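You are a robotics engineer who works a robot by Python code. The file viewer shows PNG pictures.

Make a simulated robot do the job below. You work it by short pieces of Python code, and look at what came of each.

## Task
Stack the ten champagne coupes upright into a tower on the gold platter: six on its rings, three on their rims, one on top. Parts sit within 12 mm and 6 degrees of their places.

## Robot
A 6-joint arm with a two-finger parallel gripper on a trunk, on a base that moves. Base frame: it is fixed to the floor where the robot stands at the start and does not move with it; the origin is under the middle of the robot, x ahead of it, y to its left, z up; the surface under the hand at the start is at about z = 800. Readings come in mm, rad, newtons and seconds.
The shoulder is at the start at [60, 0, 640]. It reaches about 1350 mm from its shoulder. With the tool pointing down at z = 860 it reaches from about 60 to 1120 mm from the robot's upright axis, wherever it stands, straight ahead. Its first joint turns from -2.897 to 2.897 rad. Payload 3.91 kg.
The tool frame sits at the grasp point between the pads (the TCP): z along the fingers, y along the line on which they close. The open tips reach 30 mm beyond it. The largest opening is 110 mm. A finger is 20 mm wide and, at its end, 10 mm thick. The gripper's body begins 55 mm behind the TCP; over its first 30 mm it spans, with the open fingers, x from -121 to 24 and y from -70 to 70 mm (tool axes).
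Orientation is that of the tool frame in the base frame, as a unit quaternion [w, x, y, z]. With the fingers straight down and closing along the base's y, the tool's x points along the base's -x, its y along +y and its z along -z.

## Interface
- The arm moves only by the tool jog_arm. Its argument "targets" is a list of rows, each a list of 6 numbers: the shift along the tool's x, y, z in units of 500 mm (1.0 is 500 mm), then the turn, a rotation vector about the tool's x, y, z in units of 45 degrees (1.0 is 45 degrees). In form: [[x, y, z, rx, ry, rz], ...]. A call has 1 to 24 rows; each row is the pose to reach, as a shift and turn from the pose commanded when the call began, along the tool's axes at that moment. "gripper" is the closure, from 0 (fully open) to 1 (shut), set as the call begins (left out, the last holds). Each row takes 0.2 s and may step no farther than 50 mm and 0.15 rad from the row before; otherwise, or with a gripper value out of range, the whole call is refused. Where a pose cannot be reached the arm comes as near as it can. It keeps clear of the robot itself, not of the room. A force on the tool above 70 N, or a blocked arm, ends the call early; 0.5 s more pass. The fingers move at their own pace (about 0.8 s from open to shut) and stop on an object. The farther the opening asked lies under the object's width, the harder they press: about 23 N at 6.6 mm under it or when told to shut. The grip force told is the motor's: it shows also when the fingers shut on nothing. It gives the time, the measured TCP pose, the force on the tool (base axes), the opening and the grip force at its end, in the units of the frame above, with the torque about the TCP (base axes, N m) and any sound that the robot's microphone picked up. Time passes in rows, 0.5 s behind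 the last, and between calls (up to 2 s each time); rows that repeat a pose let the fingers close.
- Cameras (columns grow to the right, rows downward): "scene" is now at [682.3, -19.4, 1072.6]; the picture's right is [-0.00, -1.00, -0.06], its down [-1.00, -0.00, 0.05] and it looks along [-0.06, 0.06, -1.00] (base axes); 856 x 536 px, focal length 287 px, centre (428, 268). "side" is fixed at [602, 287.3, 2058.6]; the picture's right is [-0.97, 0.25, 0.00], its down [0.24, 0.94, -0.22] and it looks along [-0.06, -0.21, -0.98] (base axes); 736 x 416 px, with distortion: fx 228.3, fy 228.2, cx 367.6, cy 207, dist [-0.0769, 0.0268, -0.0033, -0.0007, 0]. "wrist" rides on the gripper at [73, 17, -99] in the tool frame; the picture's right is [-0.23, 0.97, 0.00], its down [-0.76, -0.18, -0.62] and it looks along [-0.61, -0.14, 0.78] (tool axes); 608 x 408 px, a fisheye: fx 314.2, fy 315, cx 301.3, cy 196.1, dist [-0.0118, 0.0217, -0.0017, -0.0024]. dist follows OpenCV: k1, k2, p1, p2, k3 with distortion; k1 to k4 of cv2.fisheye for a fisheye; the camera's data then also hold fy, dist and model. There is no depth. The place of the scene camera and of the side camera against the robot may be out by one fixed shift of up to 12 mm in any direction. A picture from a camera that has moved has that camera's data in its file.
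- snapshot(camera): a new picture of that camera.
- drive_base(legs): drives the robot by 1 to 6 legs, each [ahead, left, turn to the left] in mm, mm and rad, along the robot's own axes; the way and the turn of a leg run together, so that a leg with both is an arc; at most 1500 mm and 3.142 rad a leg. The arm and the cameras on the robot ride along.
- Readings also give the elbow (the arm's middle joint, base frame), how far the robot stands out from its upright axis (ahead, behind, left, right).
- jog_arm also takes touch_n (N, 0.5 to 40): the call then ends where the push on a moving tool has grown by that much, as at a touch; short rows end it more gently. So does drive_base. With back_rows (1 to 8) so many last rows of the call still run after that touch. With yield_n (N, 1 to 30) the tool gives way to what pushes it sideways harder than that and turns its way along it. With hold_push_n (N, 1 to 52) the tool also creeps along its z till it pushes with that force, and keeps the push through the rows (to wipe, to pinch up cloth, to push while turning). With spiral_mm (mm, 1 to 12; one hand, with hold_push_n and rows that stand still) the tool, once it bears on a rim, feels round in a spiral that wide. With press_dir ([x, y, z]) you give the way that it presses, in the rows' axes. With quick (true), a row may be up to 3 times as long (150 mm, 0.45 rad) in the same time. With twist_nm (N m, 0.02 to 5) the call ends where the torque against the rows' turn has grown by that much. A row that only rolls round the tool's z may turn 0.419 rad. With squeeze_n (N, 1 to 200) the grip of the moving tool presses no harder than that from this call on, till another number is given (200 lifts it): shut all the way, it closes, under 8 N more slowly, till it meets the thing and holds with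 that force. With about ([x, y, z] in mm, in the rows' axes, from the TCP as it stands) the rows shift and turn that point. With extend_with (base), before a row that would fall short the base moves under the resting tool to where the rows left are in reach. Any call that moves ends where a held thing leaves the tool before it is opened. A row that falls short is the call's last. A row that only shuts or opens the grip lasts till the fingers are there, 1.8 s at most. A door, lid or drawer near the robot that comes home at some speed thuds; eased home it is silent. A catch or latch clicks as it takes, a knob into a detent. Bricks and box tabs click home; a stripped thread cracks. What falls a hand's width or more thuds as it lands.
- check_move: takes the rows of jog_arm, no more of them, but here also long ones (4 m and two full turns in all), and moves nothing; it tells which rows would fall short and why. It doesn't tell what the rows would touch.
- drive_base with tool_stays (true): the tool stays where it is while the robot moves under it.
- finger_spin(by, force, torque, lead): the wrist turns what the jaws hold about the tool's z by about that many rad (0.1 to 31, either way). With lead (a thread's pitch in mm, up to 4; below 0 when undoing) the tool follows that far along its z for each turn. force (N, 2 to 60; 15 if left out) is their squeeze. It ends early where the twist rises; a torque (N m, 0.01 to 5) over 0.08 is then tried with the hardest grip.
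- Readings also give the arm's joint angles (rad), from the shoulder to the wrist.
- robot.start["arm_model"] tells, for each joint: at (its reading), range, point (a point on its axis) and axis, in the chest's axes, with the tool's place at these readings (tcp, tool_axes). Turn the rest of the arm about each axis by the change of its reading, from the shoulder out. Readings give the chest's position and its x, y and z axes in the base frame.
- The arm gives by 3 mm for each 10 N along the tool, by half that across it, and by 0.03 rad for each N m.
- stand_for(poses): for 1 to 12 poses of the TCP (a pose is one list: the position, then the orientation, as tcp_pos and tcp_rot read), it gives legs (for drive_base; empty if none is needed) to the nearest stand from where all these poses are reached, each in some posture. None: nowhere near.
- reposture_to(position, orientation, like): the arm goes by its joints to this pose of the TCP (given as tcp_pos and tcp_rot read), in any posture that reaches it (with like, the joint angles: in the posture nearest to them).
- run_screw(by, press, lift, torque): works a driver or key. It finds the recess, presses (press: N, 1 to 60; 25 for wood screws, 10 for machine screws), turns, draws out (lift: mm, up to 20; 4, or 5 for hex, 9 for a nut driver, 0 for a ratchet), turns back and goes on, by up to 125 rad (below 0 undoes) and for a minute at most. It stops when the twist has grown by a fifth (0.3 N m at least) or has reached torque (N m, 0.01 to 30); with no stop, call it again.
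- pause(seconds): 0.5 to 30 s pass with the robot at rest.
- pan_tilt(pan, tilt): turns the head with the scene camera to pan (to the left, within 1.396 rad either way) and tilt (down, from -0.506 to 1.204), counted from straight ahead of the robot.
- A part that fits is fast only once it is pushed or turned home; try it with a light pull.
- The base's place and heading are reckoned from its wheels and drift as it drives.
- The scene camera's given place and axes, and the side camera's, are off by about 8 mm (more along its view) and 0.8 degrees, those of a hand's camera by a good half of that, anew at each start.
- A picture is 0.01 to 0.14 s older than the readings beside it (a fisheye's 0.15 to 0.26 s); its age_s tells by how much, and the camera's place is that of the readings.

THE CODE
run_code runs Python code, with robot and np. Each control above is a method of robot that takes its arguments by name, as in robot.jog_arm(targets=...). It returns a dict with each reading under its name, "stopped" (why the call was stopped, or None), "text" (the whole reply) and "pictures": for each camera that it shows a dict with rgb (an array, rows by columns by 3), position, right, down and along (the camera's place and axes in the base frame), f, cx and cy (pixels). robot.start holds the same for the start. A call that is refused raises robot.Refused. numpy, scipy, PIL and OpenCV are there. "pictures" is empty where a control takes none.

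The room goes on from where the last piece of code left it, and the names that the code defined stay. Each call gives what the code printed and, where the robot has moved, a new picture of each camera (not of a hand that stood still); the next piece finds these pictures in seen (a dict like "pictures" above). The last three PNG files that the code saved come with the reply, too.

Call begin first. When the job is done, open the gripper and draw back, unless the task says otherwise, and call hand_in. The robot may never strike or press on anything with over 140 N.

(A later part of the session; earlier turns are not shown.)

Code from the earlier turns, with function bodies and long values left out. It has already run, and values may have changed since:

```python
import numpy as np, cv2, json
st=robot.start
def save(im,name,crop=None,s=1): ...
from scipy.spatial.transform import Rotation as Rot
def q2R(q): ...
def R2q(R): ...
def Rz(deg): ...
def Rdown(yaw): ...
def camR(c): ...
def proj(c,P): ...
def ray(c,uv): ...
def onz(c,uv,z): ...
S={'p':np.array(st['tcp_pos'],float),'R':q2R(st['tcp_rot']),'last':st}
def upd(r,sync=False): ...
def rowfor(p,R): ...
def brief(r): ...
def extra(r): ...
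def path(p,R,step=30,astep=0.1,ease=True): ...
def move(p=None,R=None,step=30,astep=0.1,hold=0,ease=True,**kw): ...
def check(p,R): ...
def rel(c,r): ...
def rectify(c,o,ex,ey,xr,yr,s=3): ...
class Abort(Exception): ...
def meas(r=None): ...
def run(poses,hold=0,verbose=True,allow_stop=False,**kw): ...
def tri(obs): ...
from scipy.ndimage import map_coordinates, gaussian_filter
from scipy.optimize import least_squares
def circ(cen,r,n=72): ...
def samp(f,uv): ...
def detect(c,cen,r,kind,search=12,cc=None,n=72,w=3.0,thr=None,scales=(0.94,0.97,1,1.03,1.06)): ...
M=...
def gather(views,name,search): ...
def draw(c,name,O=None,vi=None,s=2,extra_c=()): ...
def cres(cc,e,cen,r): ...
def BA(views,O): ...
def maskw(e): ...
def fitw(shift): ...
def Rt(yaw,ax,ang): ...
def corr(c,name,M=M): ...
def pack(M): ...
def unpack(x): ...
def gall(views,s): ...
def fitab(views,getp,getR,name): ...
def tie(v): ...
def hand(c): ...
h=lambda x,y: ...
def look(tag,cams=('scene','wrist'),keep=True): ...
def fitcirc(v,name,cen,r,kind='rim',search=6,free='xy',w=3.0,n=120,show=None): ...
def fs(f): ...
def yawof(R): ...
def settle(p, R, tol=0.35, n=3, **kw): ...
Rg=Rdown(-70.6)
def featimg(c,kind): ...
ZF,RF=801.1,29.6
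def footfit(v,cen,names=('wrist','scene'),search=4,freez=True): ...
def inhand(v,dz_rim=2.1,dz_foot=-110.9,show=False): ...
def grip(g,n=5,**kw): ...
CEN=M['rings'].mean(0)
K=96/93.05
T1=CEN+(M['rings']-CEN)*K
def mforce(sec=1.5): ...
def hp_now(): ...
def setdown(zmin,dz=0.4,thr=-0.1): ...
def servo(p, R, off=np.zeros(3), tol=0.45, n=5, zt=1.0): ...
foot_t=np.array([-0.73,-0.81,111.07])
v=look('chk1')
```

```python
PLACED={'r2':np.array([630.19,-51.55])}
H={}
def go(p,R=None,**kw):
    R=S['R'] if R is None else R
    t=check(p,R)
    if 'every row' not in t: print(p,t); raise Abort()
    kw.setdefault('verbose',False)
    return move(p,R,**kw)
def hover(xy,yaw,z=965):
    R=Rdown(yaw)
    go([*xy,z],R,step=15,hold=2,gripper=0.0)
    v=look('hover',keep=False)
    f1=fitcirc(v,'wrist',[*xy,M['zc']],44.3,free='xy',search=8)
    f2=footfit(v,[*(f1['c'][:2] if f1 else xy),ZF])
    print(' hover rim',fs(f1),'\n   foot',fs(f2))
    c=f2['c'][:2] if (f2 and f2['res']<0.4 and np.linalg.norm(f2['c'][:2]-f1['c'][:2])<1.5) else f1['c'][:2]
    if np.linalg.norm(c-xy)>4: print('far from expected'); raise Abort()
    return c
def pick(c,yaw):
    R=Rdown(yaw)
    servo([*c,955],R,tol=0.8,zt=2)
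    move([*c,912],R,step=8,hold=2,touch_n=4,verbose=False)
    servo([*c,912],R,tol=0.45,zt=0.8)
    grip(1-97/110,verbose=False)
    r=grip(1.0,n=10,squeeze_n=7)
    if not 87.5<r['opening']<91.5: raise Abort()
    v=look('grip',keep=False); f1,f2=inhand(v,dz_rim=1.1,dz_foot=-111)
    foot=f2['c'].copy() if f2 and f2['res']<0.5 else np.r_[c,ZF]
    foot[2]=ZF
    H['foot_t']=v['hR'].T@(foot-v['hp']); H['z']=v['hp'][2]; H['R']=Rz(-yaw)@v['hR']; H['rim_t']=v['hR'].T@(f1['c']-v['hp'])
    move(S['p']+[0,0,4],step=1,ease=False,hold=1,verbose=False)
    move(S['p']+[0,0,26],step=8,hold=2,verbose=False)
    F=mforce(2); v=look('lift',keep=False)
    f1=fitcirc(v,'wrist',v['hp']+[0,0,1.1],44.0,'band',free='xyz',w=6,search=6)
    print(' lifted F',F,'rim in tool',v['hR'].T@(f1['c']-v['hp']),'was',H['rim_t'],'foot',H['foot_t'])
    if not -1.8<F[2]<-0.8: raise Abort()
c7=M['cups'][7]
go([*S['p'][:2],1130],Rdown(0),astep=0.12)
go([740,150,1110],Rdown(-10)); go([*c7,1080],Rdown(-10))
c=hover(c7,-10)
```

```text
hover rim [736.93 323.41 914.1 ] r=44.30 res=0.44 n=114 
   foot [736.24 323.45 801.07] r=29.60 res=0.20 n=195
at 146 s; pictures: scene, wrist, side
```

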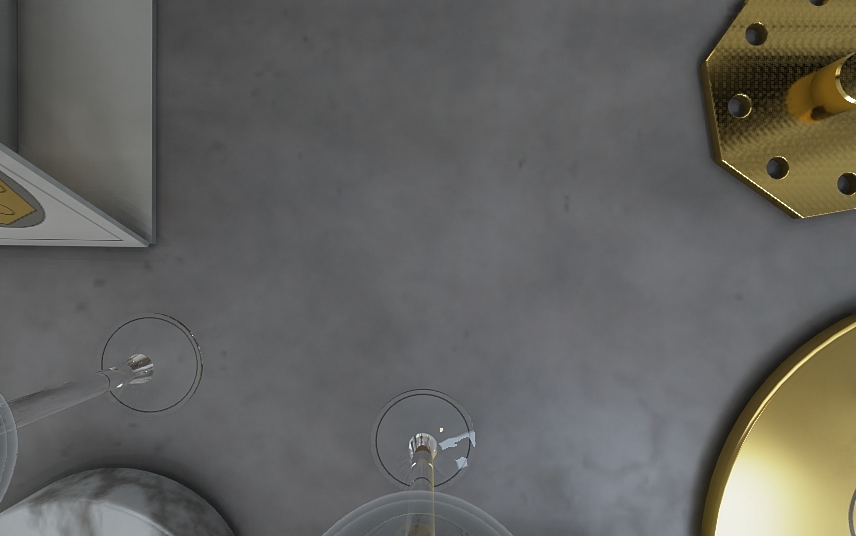

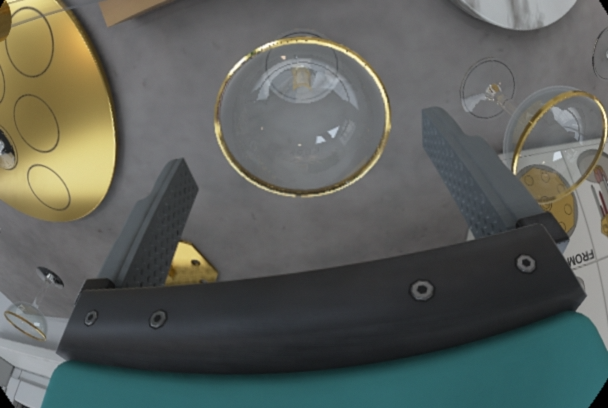

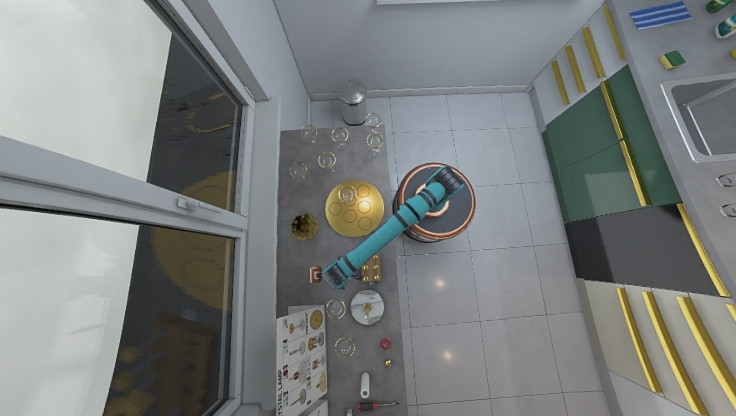

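```python
pick(c,-10)
```

```text
large error [ -1.21   0.9  -10.89] [ 0. -0.  0.]
Traceback (most recent call last):
  File "code25", line 1, in <module>
    pick(c,-10)
    ~~~~^^^^^^^
  File "code24", line 22, in pick
    servo([*c,955],R,tol=0.8,zt=2)
    ~~~~~^^^^^^^^^^^^^^^^^^^^^^^^^
  File "code22", line 8, in servo
    if np.linalg.norm(d)>8 or np.linalg.norm(dr)>0.03: print('large error',d,dr); raise Abort()
                                                                                  ^^^^^^^^^^^^^
Abort
at 146 s; pictures: none, as the robot has not moved
```

```python
_pick=pick
def pick(c,yaw):
    move([*c,955],Rdown(yaw),step=6,hold=2,verbose=False); _pick(c,yaw)
pick(c,-10)
```

```text
servo: err [-0.29  0.01 -0.39] tilt [-0.2   0.02 -0.12] iters 2
 servo: err [ 0.01  0.23 -0.19] tilt [ 0.23 -0.01 -0.12] iters 2
t=157.4 pos=[735.5, 323.2, 911.0] rot=[0.002, 0.088, 0.996, 0.002] F=[0.1, -0.1, 0.5] T=[0.01, -0.01, -0.02] open=89.3 gf=7.0 stop=None ['mean force: [-0.12, -0.15, -0.02]']
 hand [735.54 323.76 911.17] | rim [736.79 324.23 913.39] r=44.00 res=0.42 n=89 tool [-1.17  0.69 -2.2 ] 
   foot None tool None
 lifted F [ 0.1  -0.05 -1.29] rim in tool [-1.09  0.7  -2.24] was [-1.17  0.69 -2.2 ] foot [ -0.27  -0.73 110.07]
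at 163 s; pictures: scene, wrist, side
```

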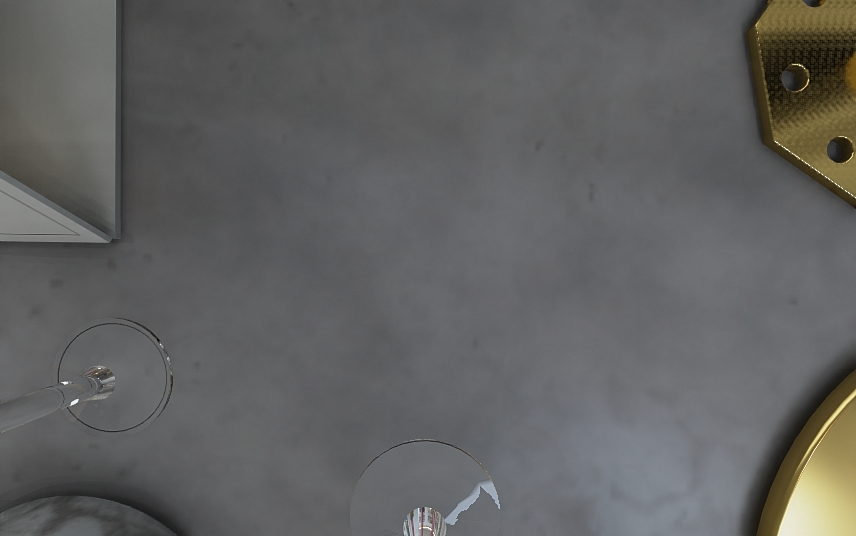

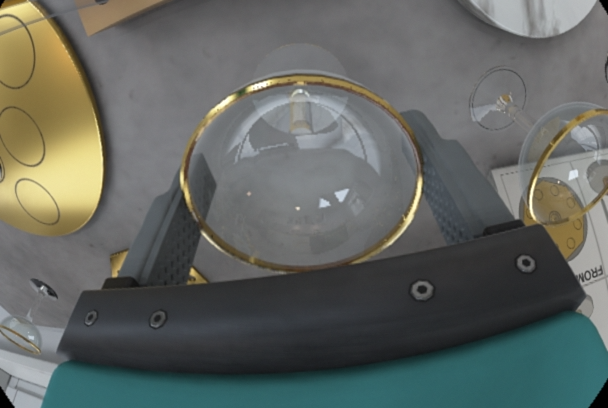

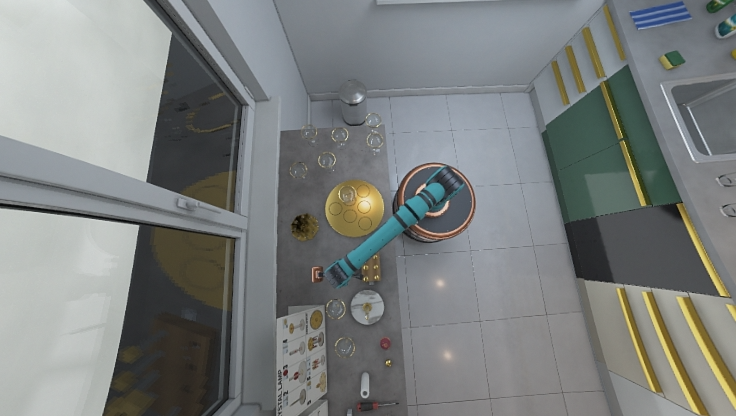

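```python
def offs():
    # in-hand offset of the coupe's axis: blend of foot and rim readings
    rim=H['rim_t']-[0,0.55,0]
    return 0.5*(H['foot_t']+rim)
def approach(xy,yaw,lift,away,ztrans):
    # lift: height of the support above the counter; away: xy offset kept while descending
    R=Rdown(yaw); zc=H['z']+lift; off=offs(); xy=np.array(xy,float); away=np.array(away,float)
    t=xy+away-(R@off)[:2]
    go([*t,ztrans],R,step=20,astep=0.08,hold=2)
    servo([*(xy+away),ztrans],R,off,tol=0.8,zt=2)
    move([*S['p'][:2],zc+50],R,step=15,hold=1,verbose=False)
    servo([*(xy+away),zc+50],R,off,tol=0.8,zt=2)
    move([*S['p'][:2],zc+7],R,step=5,hold=2,touch_n=3,verbose=False)
    print(' F',mforce())
def finish(xy,yaw,lift,thr=-0.75):
    R=Rdown(yaw); zc=H['z']+lift; off=offs(); xy=np.array(xy,float)
    hp,hR=hp_now(); S['p']=hp.copy()
    move([*(xy-(hR@off)[:2]),zc+3.5],R,step=1.5,ease=False,hold=2,touch_n=3,verbose=False)
    hp,hR=servo([*xy,zc+3],R,off,tol=0.45,zt=0.9)
    move([*S['p'][:2],zc+1.2],step=0.6,ease=False,hold=1,verbose=False)
    setdown(zc-3,thr=thr)
    hp,hR=hp_now(); print(' axis at',(hp+hR@off)[:2],'target',xy,'lift',hp[2]-H['z'])
def release(up=70):
    grip(1-95/110,n=3,verbose=False); r=grip(1-106/110,n=3)
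    move(S['p']+[0,0,40],step=6,touch_n=3,verbose=False)
    move(S['p']+[0,0,up-40],step=15,hold=1)
def udir(a): return np.array([np.cos(np.radians(a)),np.sin(np.radians(a))])
go([*S['p'][:2],1060],step=20); go([745,140,1060],step=25)
go([700,80,1060],Rdown(79.3),astep=0.08)
approach(T1[1],79.3,10,6*udir(79.3),1060)
```

```text
servo: err [ 0.06 -0.29 -0.05] tilt [ 0.21 -0.26 -0.06] iters 1
 servo: err [-0.16 -0.1   0.19] tilt [-0.2   0.39 -0.07] iters 1
 F [ 0.09 -0.12 -1.23]
at 183 s; pictures: scene, wrist, side
```

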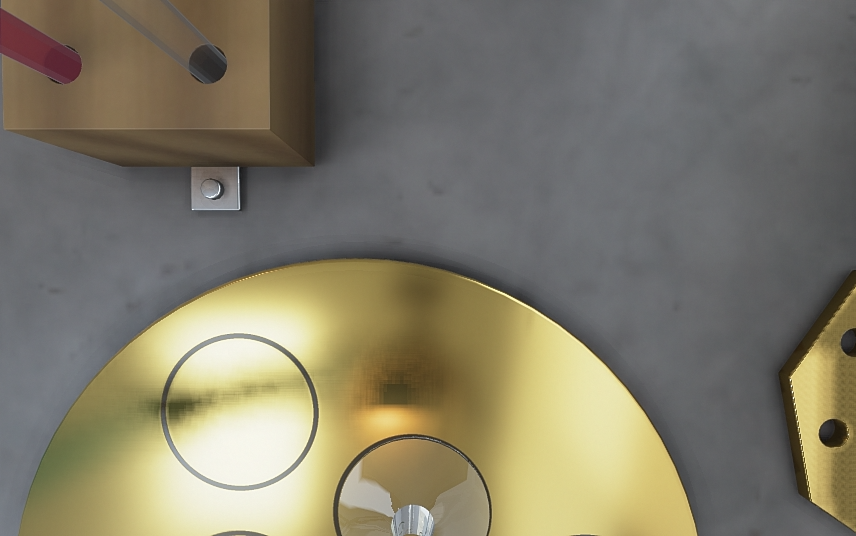

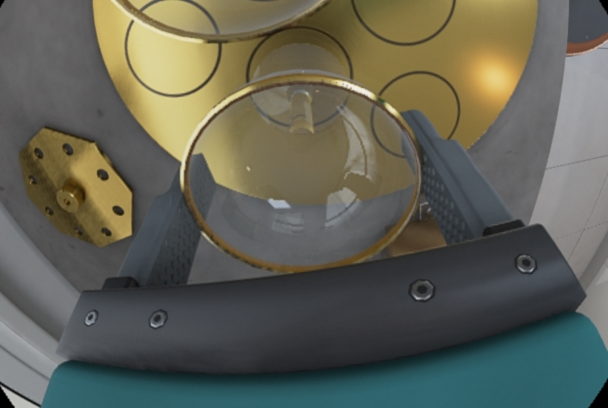

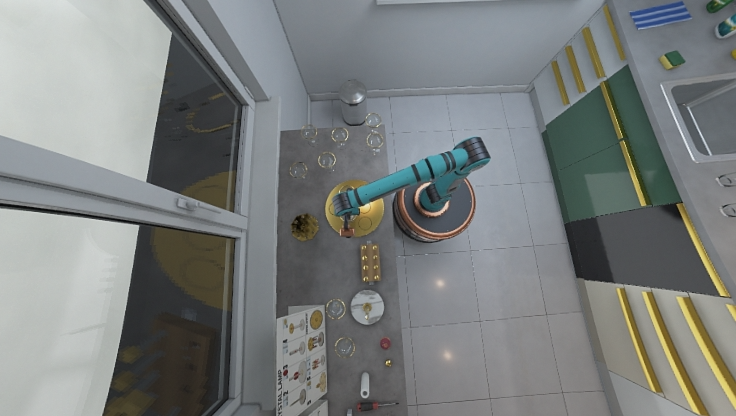

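```python
finish(T1[1],79.3,10)
v=look('down',keep=False)
save(draw(v['wrist'],'wrist',extra_c=[([*PLACED['r2'],924.1],44),([*T1[1],924.1],44),([*T1[1],811.1],RF)]),'a.png')
```

```text
servo: err [ 0.14  0.2  -0.22] tilt [ 0.18 -0.14  0.43] iters 2
  cmd z 922.37 hand [647.16  42.36 922.95] F [ 0.13  0.11 -1.31]
  cmd z 921.97 hand [647.16  42.66 922.35] F [-0.06  0.03 -1.4 ]
  cmd z 921.57 hand [647.16  42.66 922.35] F [-0.19 -0.08 -1.37]
  cmd z 921.17 hand [647.06  42.96 921.85] F [ 0.1  -0.19 -1.32]
  cmd z 920.77 hand [646.85  42.36 921.35] F [ 0.1  -0.03 -0.86]
  cmd z 920.37 hand [646.75  42.66 921.36] F [ 0.07 -0.23  0.69]
 axis at [647.25  43.49] target [647.95  42.89] lift 10.18966844441593
at 198 s; pictures: scene, wrist, side, a.png
```

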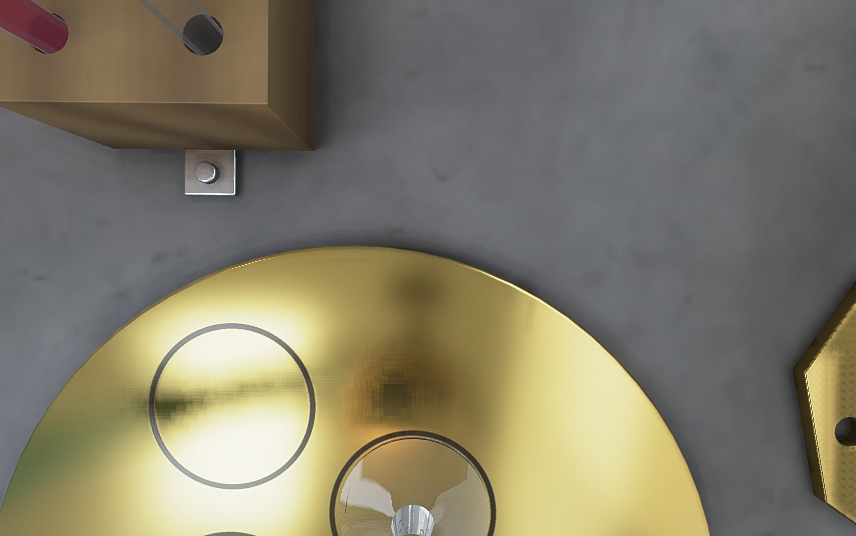

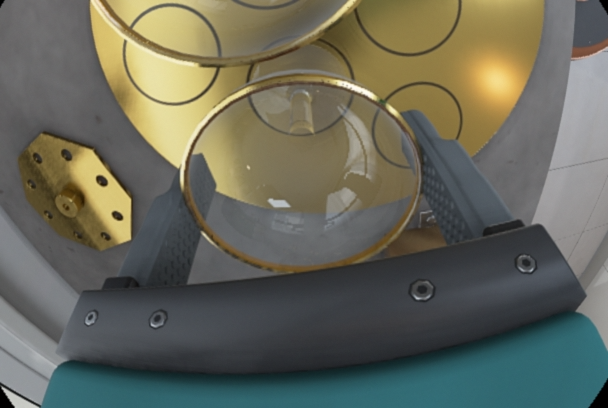

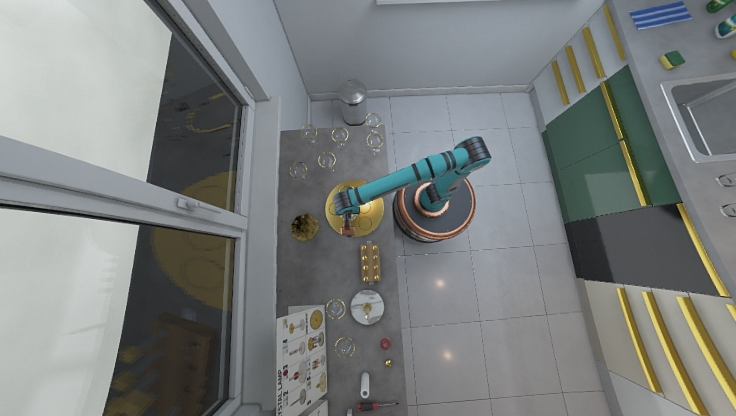

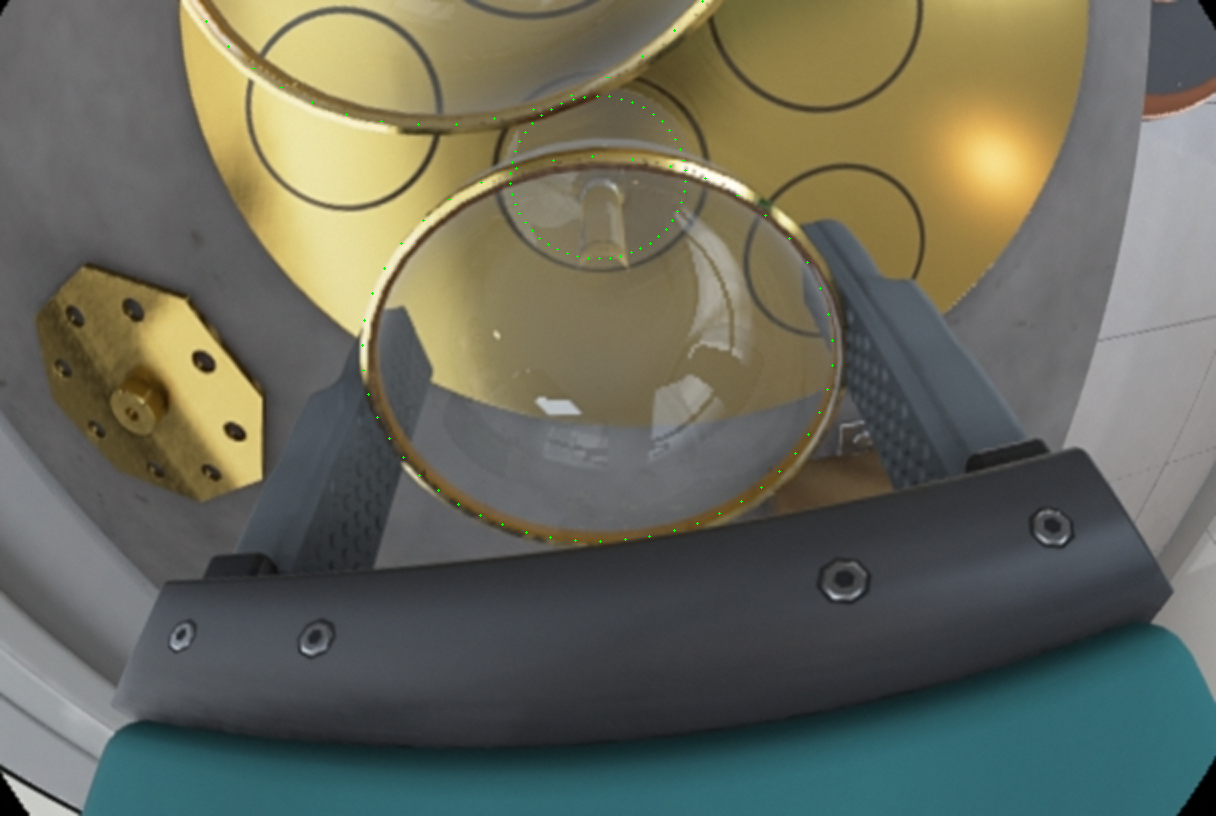

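```python
release()
go([580,0,1140],Rdown(0),hold=3,astep=0.12)
v=look('chk2')
def featedge(c):
    if '_fedge' not in c:
        im=c['rgb'].astype(float); hpas=im-np.stack([cv2.medianBlur(c['rgb'][...,k].copy(),11) for k in range(3)],-1)
        g=np.sqrt(np.abs(hpas).mean(2)); c['_fedge']=(gaussian_filter(g,1.1)-gaussian_filter(g,5))/8
    return c['_fedge']
def rimfit(v,xy,z,name='scene',search=3,free='xy'):
    featedge(v[name]); return fitcirc(v,name,[*xy,z],44.1,'edge',search=search,free=free,w=2.5)
for k,t in(('r2',T1[2]),('r1',T1[1])):
    print(k,t,'rim',fs(rimfit(v,t,924.3)),'foot',fs(footfit(v,[*t,811.1],search=1)))
am=st['arm_model']
def fk(q,chest):
    pts=[np.array(p,float) for p in am['point']]+[np.array(am['tcp'],float)]; ax=[np.array(a,float) for a in am['axis']]
    for j in range(7):
        if np.linalg.norm(ax[j])<.5: continue
        Rj=Rot.from_rotvec(ax[j]/np.linalg.norm(ax[j])*(q[j]-am['at'][j])).as_matrix()
        for k in range(j+1,8): pts[k]=pts[j]+Rj@(pts[k]-pts[j])
        for k in range(j+1,7): ax[k]=Rj@ax[k]
    return np.array(pts)+chest
def armfor(p,chest=np.array([61.6,-0.5,639])):
    def f(x):
        P=fk([x[0],x[1],0,x[2],0,x[3],0],chest); return np.r_[P[7]-p,(P[5]-P[7])[:2]]
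    x=least_squares(f,[0,0.3,1.3,1.5]).x; return x,fk([x[0],x[1],0,x[2],0,x[3],0],chest)
def postclear(p,chest=np.array([61.6,-0.5,639]),post=np.array([671,529,1065.])):
    x,P=armfor(np.array(p,float),chest); seg=np.vstack([np.linspace(P[3],P[4],20),np.linspace(P[4],P[5],60),np.linspace(P[5],P[7],30)])
    d=np.sqrt(((seg[:,:2]-post[:2])**2).sum(1)+np.clip(seg[:,2]-post[2],0,None)**2); return x,P[3],d.min()
for p in([813,485,912],[813,485,1060],[811,663,912]): print(p,postclear(p))
for b in([110,600],[130,700],[150,800]):
    for p in([811,663,912],[811,663,1150],[815,480,1150],[575,105,922]): print(b,p,postclear(p,np.array([b[0]+64,b[1],639])))
print(check([813,485,1080],Rdown(-100)))
```

```text
t=200.4 pos=[646.7, 42.9, 921.3] rot=[0.001, -0.641, 0.768, 0.001] F=[0.0, 0.2, -0.1] T=[-0.03, 0.01, -0.03] open=106.0 gf=0.0 stop=None ['mean force: [-0.07, -0.01, 0.16]']
t=204.2 pos=[646.8, 43.0, 990.7] rot=[0.001, -0.641, 0.768, 0.001] F=[-0.3, -0.2, -0.4] T=[0.04, -0.03, 0.0] open=106.0 gf=0.0 stop=None []
r2 [630.22 -51.4 ] rim [630.69 -51.62 924.3 ] r=44.10 res=0.77 n=105 foot [630.2  -51.36 811.1 ] r=29.60 res=0.22 n=104
r1 [647.95  42.89] rim [647.83  42.6  924.3 ] r=44.10 res=0.32 n=113 foot [647.7   43.09 810.46] r=29.60 res=0.13 n=160
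[813, 485, 912] (array([-0.57,  0.55,  1.12,  1.48]), array([ 351.21,  187.88, 1122.68]), np.float64(128.88039314993537))
[813, 485, 1060] (array([-0.57,  0.6 ,  0.76,  1.78]), array([ 371.39,  200.74, 1104.57]), np.float64(148.66077386948595))
[811, 663, 912] (array([-0.72,  0.82,  0.65,  1.68]), array([ 406.66,  306.3 , 1012.9 ]), np.float64(32.26176701306491))
[110, 600] [811, 663, 912] (array([-0.1 ,  0.1 ,  1.76,  1.29]), array([ 275.2 ,  610.34, 1225.22]), np.float64(151.23412230498914))
[110, 600] [811, 663, 1150] (array([-0.1 ,  0.11,  1.31,  1.73]), array([ 280.19,  610.82, 1224.31]), np.float64(211.61520130506491))
[110, 600] [815, 480, 1150] (array([0.18, 0.13, 1.28, 1.73]), array([ 291.27,  577.66, 1221.83]), np.float64(174.2469416887771))
[110, 600] [575, 105, 922] (array([0.89, 0.09, 1.75, 1.3 ]), array([ 233.47,  523.44, 1226.14]), np.float64(366.6443804104556))
[130, 700] [811, 663, 912] (array([0.06, 0.06, 1.8 , 1.28]), array([ 274.27,  695.1 , 1228.58]), np.float64(166.80915098663047))
[130, 700] [811, 663, 1150] (array([0.06, 0.07, 1.36, 1.72]), array([ 277.67,  694.9 , 1228.09]), np.float64(211.61523880585844))
[130, 700] [815, 480, 1150] (array([0.34, 0.14, 1.27, 1.73]), array([ 312.93,  657.08, 1220.34]), np.float64(174.24695246628693))
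[130, 700] [575, 105, 922] (array([1.  , 0.2 , 1.61, 1.33]), array([ 280.68,  560.95, 1211.  ]), np.float64(337.72227464997366))
[150, 800] [811, 663, 912] (array([0.22, 0.05, 1.81, 1.28]), array([ 286.96,  782.72, 1229.31]), np.float64(180.56503400155822))
[150, 800] [811, 663, 1150] (array([0.22, 0.06, 1.37, 1.72]), array([ 289.95,  782.05, 1228.91]), np.float64(211.61529025851834))
[150, 800] [815, 480, 1150] (array([0.49, 0.18, 1.22, 1.74]), array([ 345.89,  728.61, 1214.68]), np.float64(174.2469733226381))
[150, 800] [575, 105, 922] (array([1.09, 0.33, 1.43, 1.38]), array([ 321.57,  588.75, 1184.65]), np.float64(307.8153582631063))
every row is in reach
at 208 s; pictures: scene, wrist, side
```

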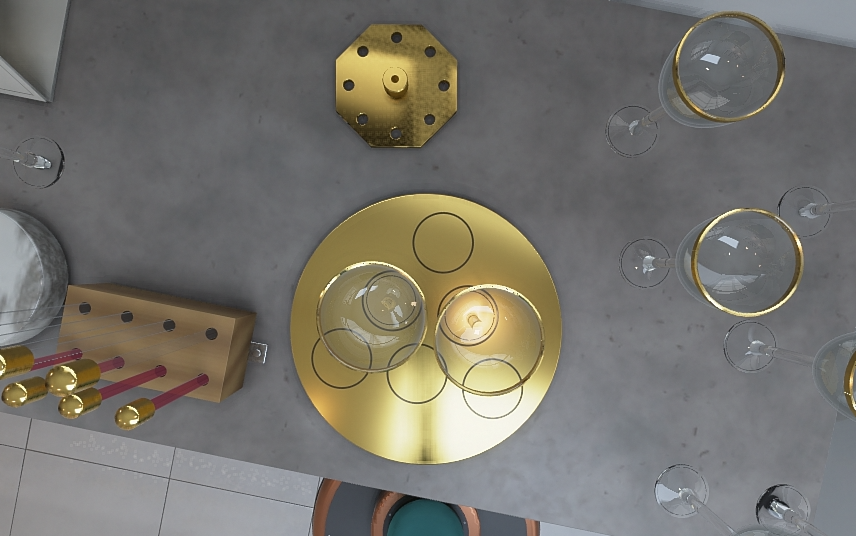

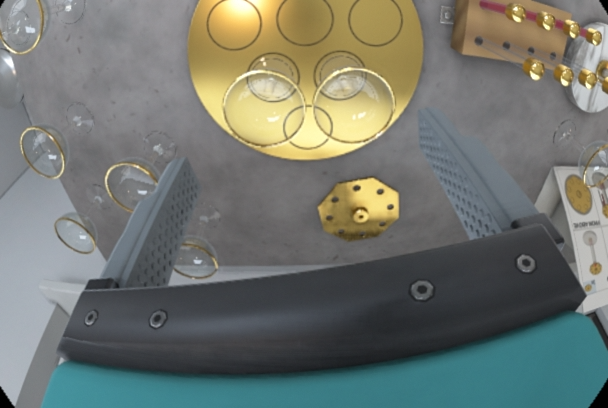

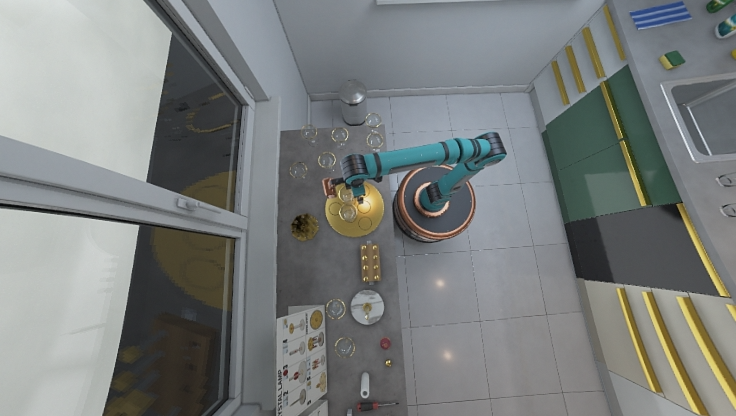

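```python
PLACED['r1']=np.array([647.7,43.0])
c8=M['cups'][8]
go([780,200,1070],Rdown(-100),astep=0.12)
go([*c8,1040],Rdown(-100),step=25)
c=hover(c8,-100)
```

```text
hover rim [813.63 484.36 914.1 ] r=44.30 res=0.64 n=120 
   foot [813.18 484.81 801.11] r=29.60 res=0.16 n=216
at 218 s; pictures: scene, wrist, side
```

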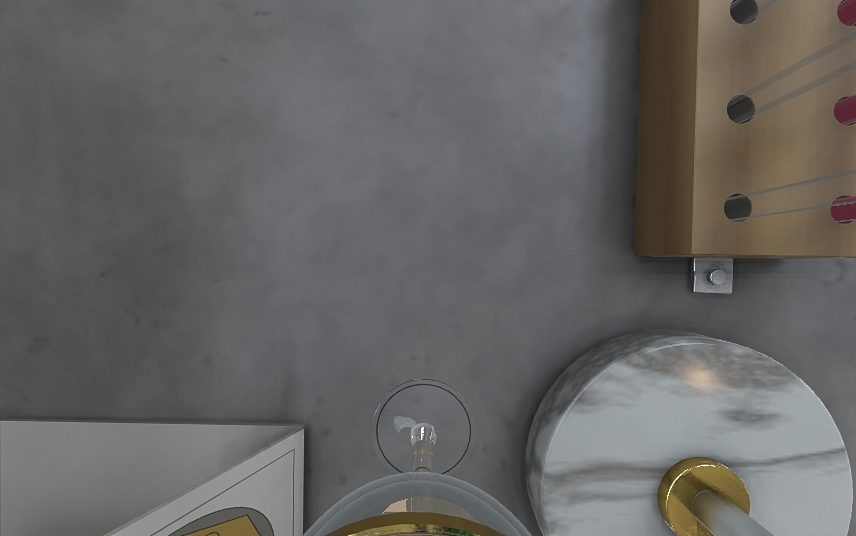

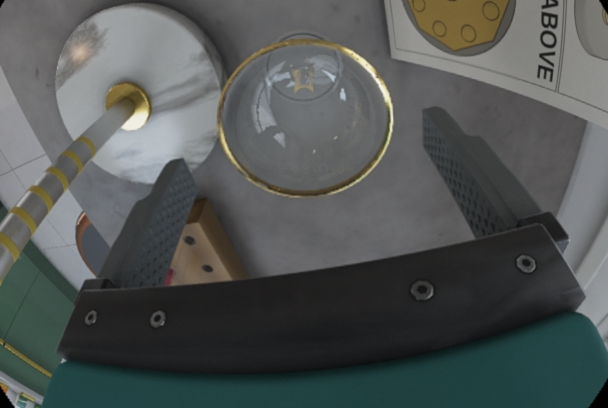

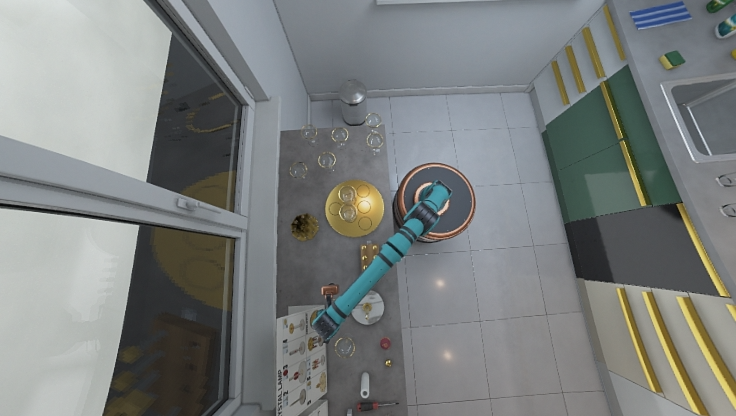

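```python
pick(c,-100)
go([*S['p'][:2],1070],step=20); go([790,200,1070],step=25)
go([660,90,1070],Rdown(-10.7),astep=0.08,step=25)
approach(T1[4],-10.7,10,6*udir(169.3),1070)
```

```text
servo: err [-0.06 -0.63 -0.42] tilt [-0.02  0.08  0.02] iters 1
 servo: err [ 0.25  0.57 -0.12] tilt [-0.02  0.06  0.02] iters 5
t=231.4 pos=[813.4, 486.1, 913.4] rot=[0.0, 0.766, 0.643, 0.0] F=[1.5, -0.3, 2.8] T=[0.02, -0.04, -0.02] open=89.5 gf=6.9 stop=None ['mean force: [0.53, -0.2, 1.69]']
 hand [812.96 485.68 912.74] | rim [813.52 484.5  913.48] r=44.00 res=0.54 n=95 tool [-1.06  0.75 -0.74] 
   foot [813.17 484.73 801.09] r=29.60 res=0.51 n=169 tool [ -0.79   0.37 111.65]
 lifted F [ 0.05  0.   -1.35] rim in tool [-1.13  0.59 -0.6 ] was [-1.06  0.75 -0.74] foot [ -0.71   0.37 111.64]
 servo: err [0.32 0.05 0.61] tilt [-0.06 -0.17  0.1 ] iters 1
 servo: err [ 0.41 -0.33  0.78] tilt [-0.05 -0.16  0.1 ] iters 1
 F [-0.04  0.06 -1.17]
at 259 s; pictures: scene, wrist, side
```

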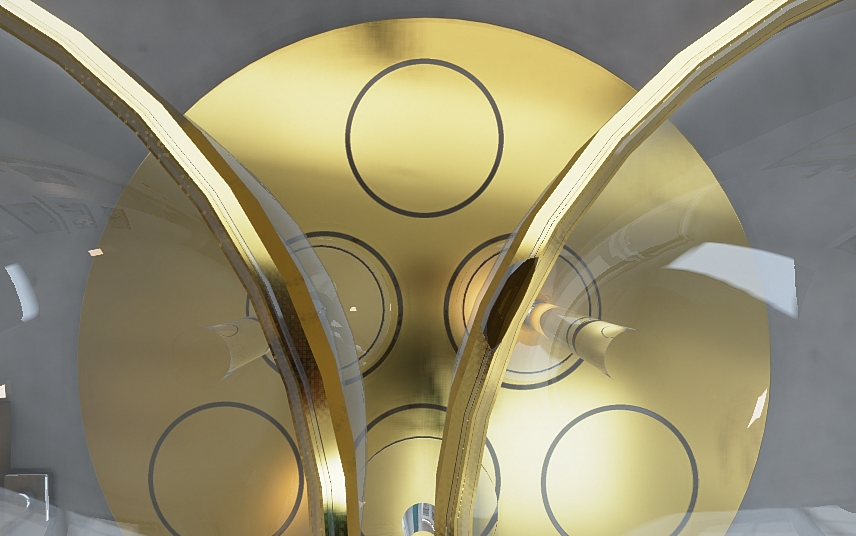

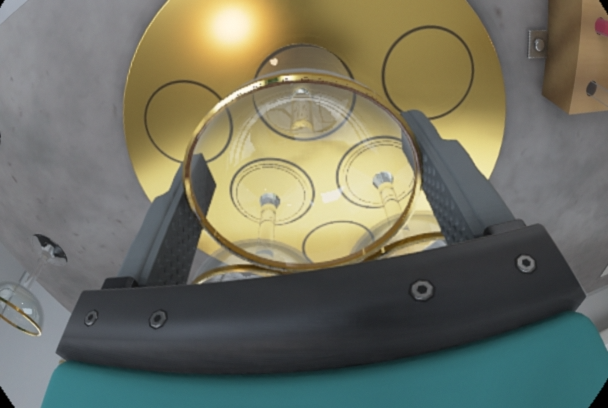

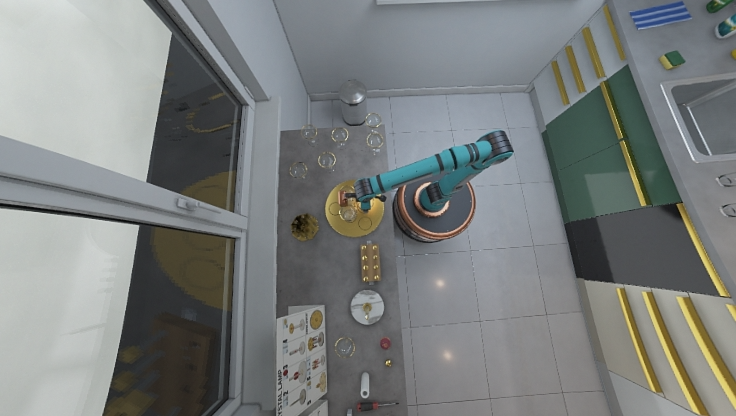

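```python
finish(T1[4],-10.7,10)
release()
go([500,0,1160],Rdown(0),hold=3,astep=0.12)
v=look('chk3')
def report(v,keys,z=924.3):
    for k in keys:
        t=T1[int(k[1])]; print(k,t,'rim',fs(rimfit(v,t,z)),'foot',fs(footfit(v,[*t,811.1],search=1)))
report(v,['r1','r2','r4'])
```

```text
servo: err [0.2  0.28 0.6 ] tilt [-0.05 -0.15  0.1 ] iters 0
  cmd z 923.94 hand [556.07  10.9  923.93] F [-0.04 -0.24 -1.41]
  cmd z 923.54 hand [556.07  11.1  923.43] F [-0.13  0.11 -1.19]
  cmd z 923.14 hand [556.07  11.1  923.43] F [ 0.03 -0.08 -1.14]
  cmd z 922.74 hand [555.97  11.3  922.93] F [ 0.17 -0.09 -1.29]
  cmd z 922.34 hand [555.86  11.5  922.76] F [ 0.13 -0.13 -0.41]
 axis at [556.93  11.58] target [557.33  11.09] lift 10.01494138952637
t=272.8 pos=[555.5, 11.2, 921.0] rot=[0.0, 0.092, 0.996, 0.0] F=[-0.4, -0.5, -0.5] T=[-0.01, 0.01, 0.02] open=106.5 gf=0.1 stop=None ['mean force: [-0.07, 0.02, -0.29]']
t=276.7 pos=[556.3, 11.1, 991.3] rot=[0.0, 0.092, 0.996, 0.0] F=[-0.4, -0.4, -0.4] T=[-0.02, -0.02, -0.01] open=106.5 gf=0.0 stop=None []
r1 [647.95  42.89] rim [648.12  42.61 924.3 ] r=44.10 res=0.17 n=115 foot [647.33  42.68 815.08] r=29.60 res=0.63 n=161
r2 [630.22 -51.4 ] rim [630.21 -51.85 924.3 ] r=44.10 res=0.69 n=118 foot [630.07 -51.61 813.2 ] r=29.60 res=0.49 n=169
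r4 [557.33  11.09] rim [557.    10.96 924.3 ] r=44.10 res=0.37 n=112 foot [556.69  11.32 811.1 ] r=29.60 res=0.21 n=101
at 279 s; pictures: scene, wrist, side
```

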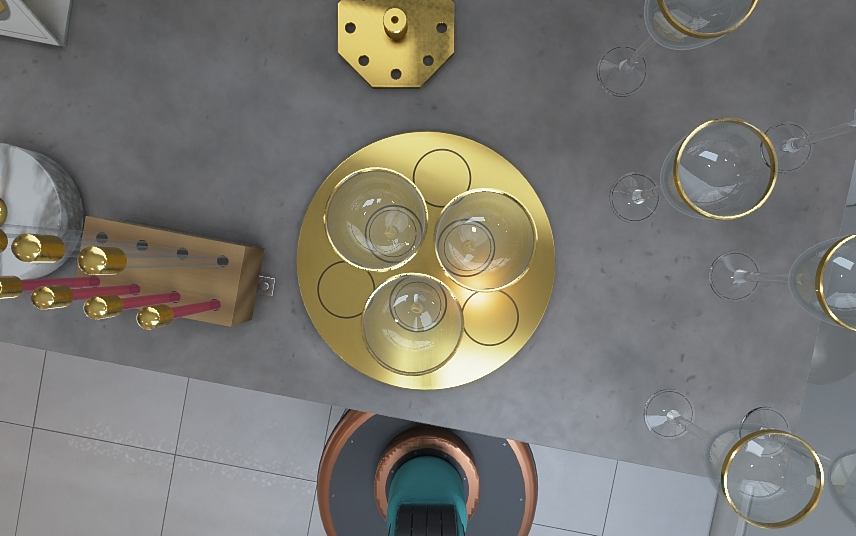

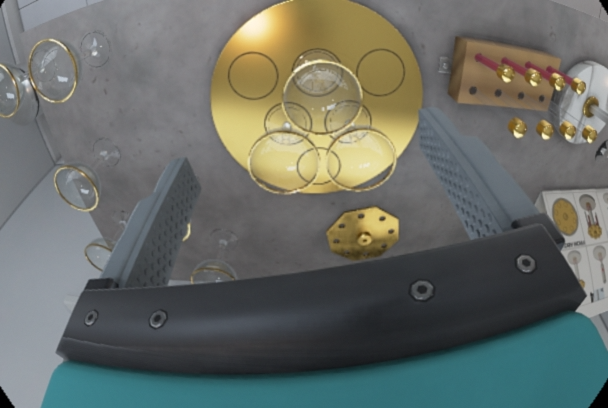

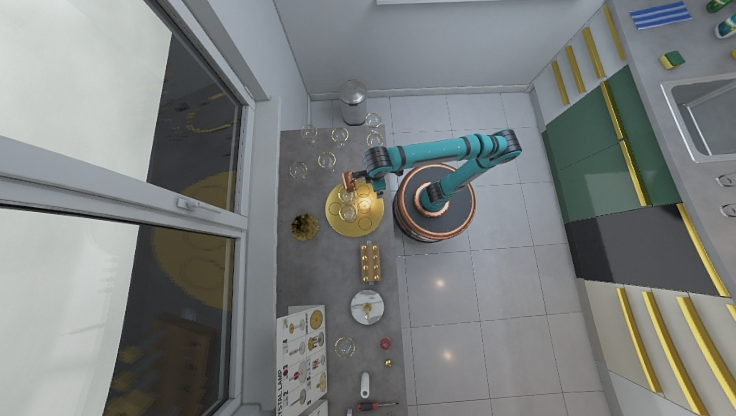

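```python
PLACED['r4']=np.array([556.8,11.1])
go([440,0,1250],Rdown(0),hold=2)
r=robot.drive_base(legs=[[50,300,0]]); print(r['text']); upd(r,True)
```

```text
time: 283.2
tcp_pos: [489.2, 298.0, 1249.4]
tcp_rot: [-0.003, 0.001, 1.0, 0.0]
wrist_force: [0.6, -0.4, 0.2]
ft_torque: [-0.03, 0.02, -0.01]
opening: 106.5
gripper_force: 0.0
joint angles: [0.003, -0.279, 0.0, 1.496, 0.0, 1.929, -0.002]
elbow: [-11.4, 297.1, 1224.0]
robot x, y, heading: [48.1, 301.8, -0.002]
stands out: [566.0, 305.0, 305.0, 305.0]
chest position: [110.0, 299.3, 639.9]
chest axes: [[1.0, 0.0005, -0.0014], [-0.0005, 1.0, 0.0003], [0.0014, -0.0003, 1.0]]
head pan, tilt: [0.0, 0.002]
at 283 s; pictures: scene, wrist, side
```

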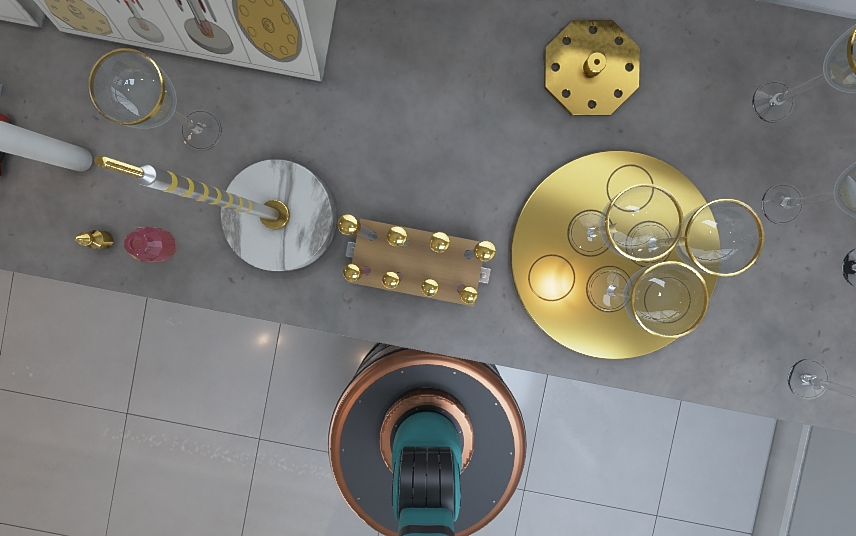

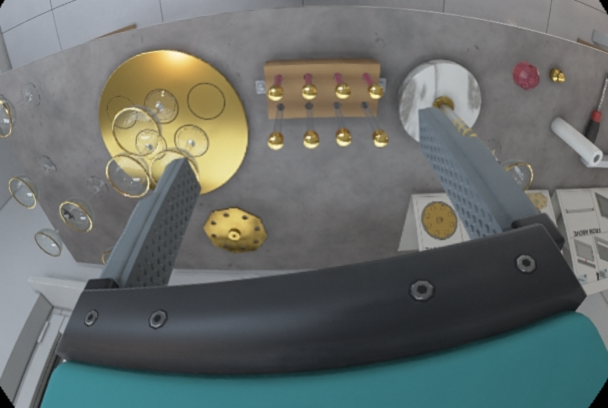

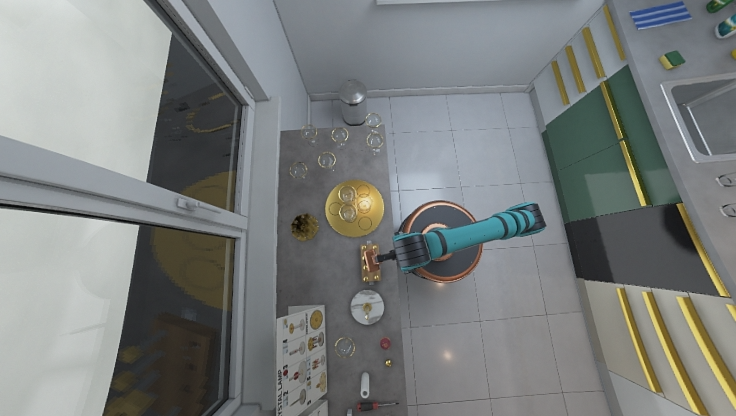

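```python
r=robot.drive_base(legs=[[50,300,0]]); print(r['text']); upd(r,True)
mforce(1)
v=look('left',keep=False)
print('tcp',v['tcp'],'hand',v['hp'],np.degrees(Rot.from_matrix(v['hR']@v['R'].T).as_rotvec()),'wrist raw',v['wrist']['_raw']['position']-v['wrist']['position'])
print(M['cups'][9],fs(fitcirc(v,'scene',[*M['cups'][9],M['zc']],M['rc'],search=12)))
print(M['rings'][3],fs(fitcirc(v,'scene',[*M['rings'][3],M['zr']],M['rr'],'ring',search=12)))
```

```text
time: 285.3
tcp_pos: [535.7, 596.4, 1249.6]
tcp_rot: [-0.003, 0.001, 1.0, 0.0]
wrist_force: [-0.9, -0.4, 0.1]
ft_torque: [0.01, 0.01, 0.0]
opening: 106.5
gripper_force: 0.1
joint angles: [0.003, -0.279, 0.0, 1.496, 0.0, 1.929, -0.002]
elbow: [37.6, 600.9, 1221.5]
robot x, y, heading: [96.4, 597.0, -0.0]
stands out: [566.0, 305.0, 305.0, 305.0]
chest position: [158.0, 598.3, 639.2]
chest axes: [[1.0, 0.0, -0.0014], [0.0, 1.0, 0.0003], [0.0014, -0.0003, 1.0]]
head pan, tilt: [0.0, 0.002]
tcp [ 536.2  596.8 1249.4] hand [ 537.12  597.04 1249.42] [ 0.02 -0.1   0.  ] wrist raw [0.02 1.96 0.14]
[810.58 662.54] [809.04 660.25 914.1 ] r=43.95 res=0.09 n=120
[576.16 102.17] [574.06 100.   810.08] r=35.82 res=0.08 n=99
at 286 s; pictures: scene, wrist, side
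```

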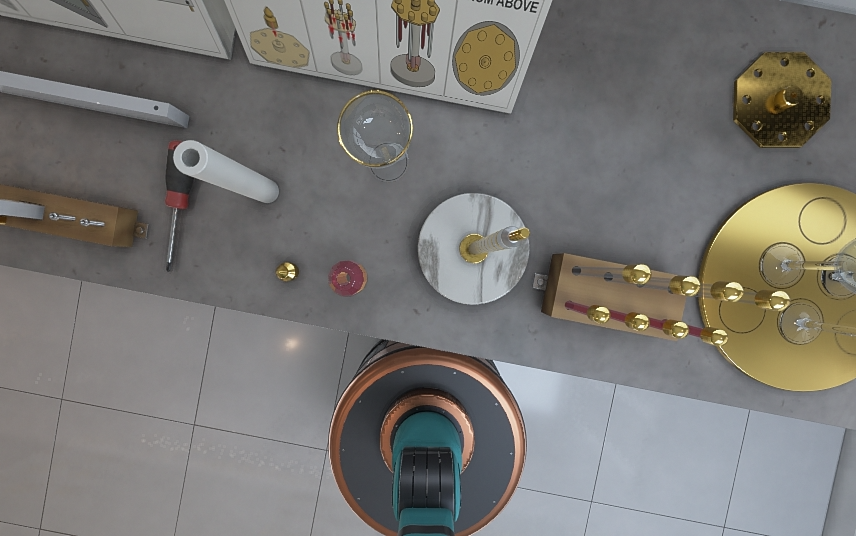

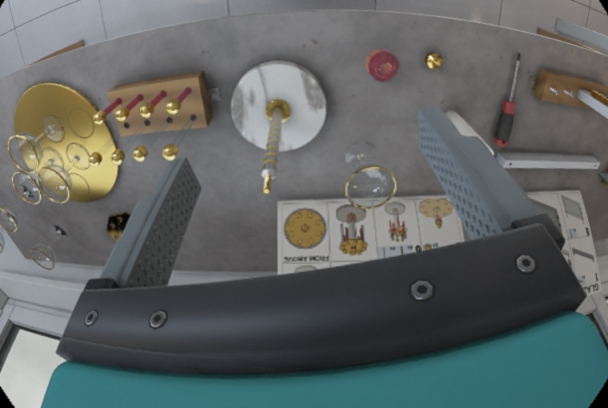

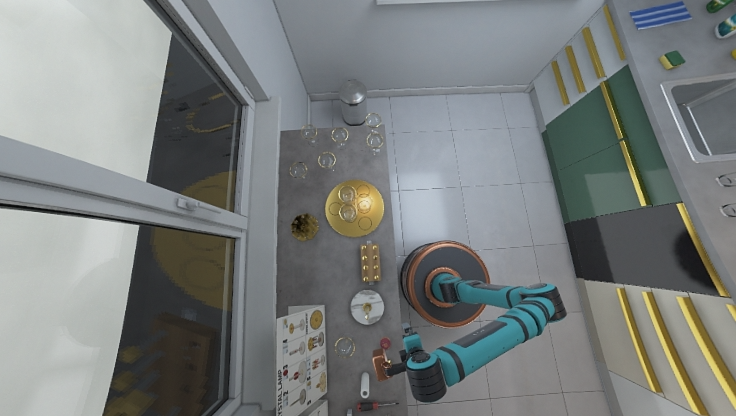

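```python
c9=np.array([809.0,660.3])
go([*c9,1160],Rdown(-70.6),astep=0.1)
go([*c9,1040],Rdown(-70.6),step=25)
c=hover(c9,-70.6); print(S['last']['elbow'])
```

```text
hover rim [809.18 660.16 914.1 ] r=44.30 res=0.47 n=116 
   foot [808.81 660.49 801.03] r=29.60 res=0.15 n=206
[262.0, 609.5, 1223.5]
at 294 s; pictures: scene, wrist, side
```

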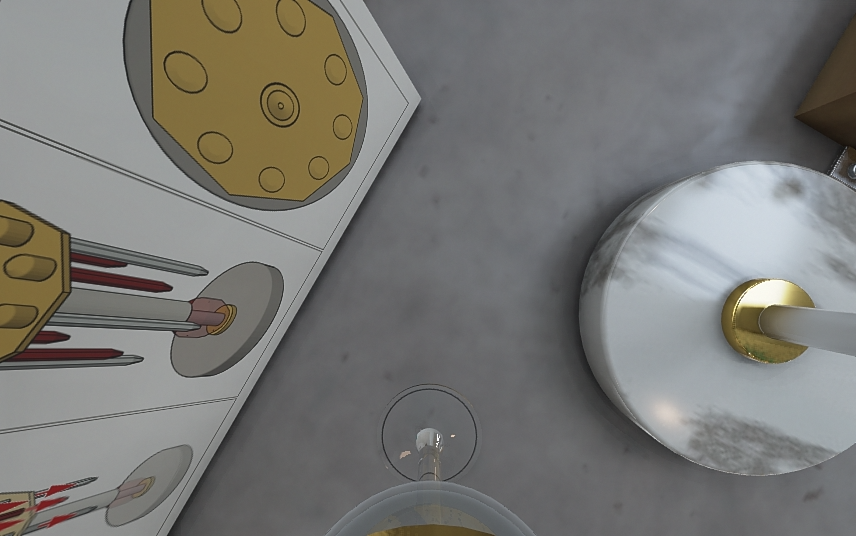

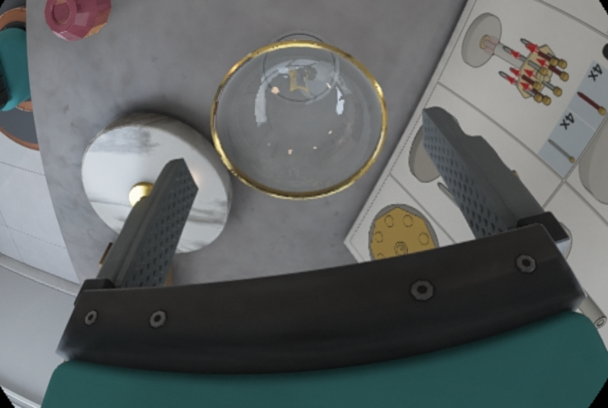

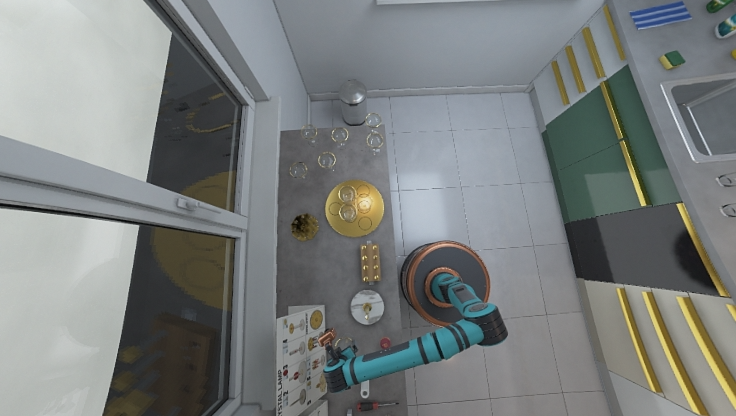

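```python
pick(c,-70.6)
go([*S['p'][:2],1160],step=25); go([815,470,1160],step=25); go([740,220,1150],step=25); go([580,130,1130],step=25,hold=3)
def locate(v,idx=(0,3,5),search=6):
    A=[];B=[]
    for i in idx:
        f=fitcirc(v,'scene',[*(M['rings'][i]+OD),M['zr']],M['rr'],'ring',search=search)
        print(i,fs(f),None if f is None else f['c'][:2]-M['rings'][i])
        if f and f['res']<0.3: A.append(M['rings'][i]);B.append(f['c'][:2])
    return np.array(A),np.array(B)
OD=np.array([-2.1,-2.2])
v=look('loc',keep=False); A,B=locate(v)
for k in PLACED:
    f=rimfit(v,PLACED[k]+OD,924.3); print(k,fs(f),None if f is None else f['c'][:2]-PLACED[k])
```

```text
servo: err [-0.5  -0.48 -0.43] tilt [ 0.29 -0.14 -0.06] iters 1
 servo: err [ 0.06 -0.22  0.08] tilt [ 0.15 -0.05 -0.06] iters 0
t=303.6 pos=[809.9, 660.3, 911.6] rot=[-0.002, 0.579, 0.816, 0.001] F=[0.2, 0.7, -0.4] T=[0.05, 0.0, 0.0] open=89.1 gf=6.3 stop=None ['mean force: [0.1, 0.14, 0.01]']
 hand [808.98 660.58 911.95] | rim [809.63 660.47 913.91] r=44.00 res=0.46 n=91 tool [-0.31  0.57 -1.96] 
   foot None tool None
 lifted F [ 0.04  0.13 -1.15] rim in tool [-0.3   0.59 -2.  ] was [-0.31  0.57 -1.96] foot [ -0.34  -0.25 110.85]
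0 [714.91 -21.25 810.08] r=35.82 res=0.03 n=116 [-2.43 -2.25]
3 [573.81 100.15 810.08] r=35.82 res=0.07 n=120 [-2.35 -2.02]
5 [539.36 -82.61 810.08] r=35.82 res=0.03 n=114 [-2.44 -2.03]
r2 [628.01 -54.01 924.3 ] r=44.10 res=0.47 n=106 [-2.18 -2.46]
r1 [645.35  40.45 924.3 ] r=44.10 res=0.45 n=113 [-2.35 -2.55]
r4 [554.52   9.3  924.3 ] r=44.10 res=0.32 n=115 [-2.28 -1.8 ]
at 321 s; pictures: scene, wrist, side
```

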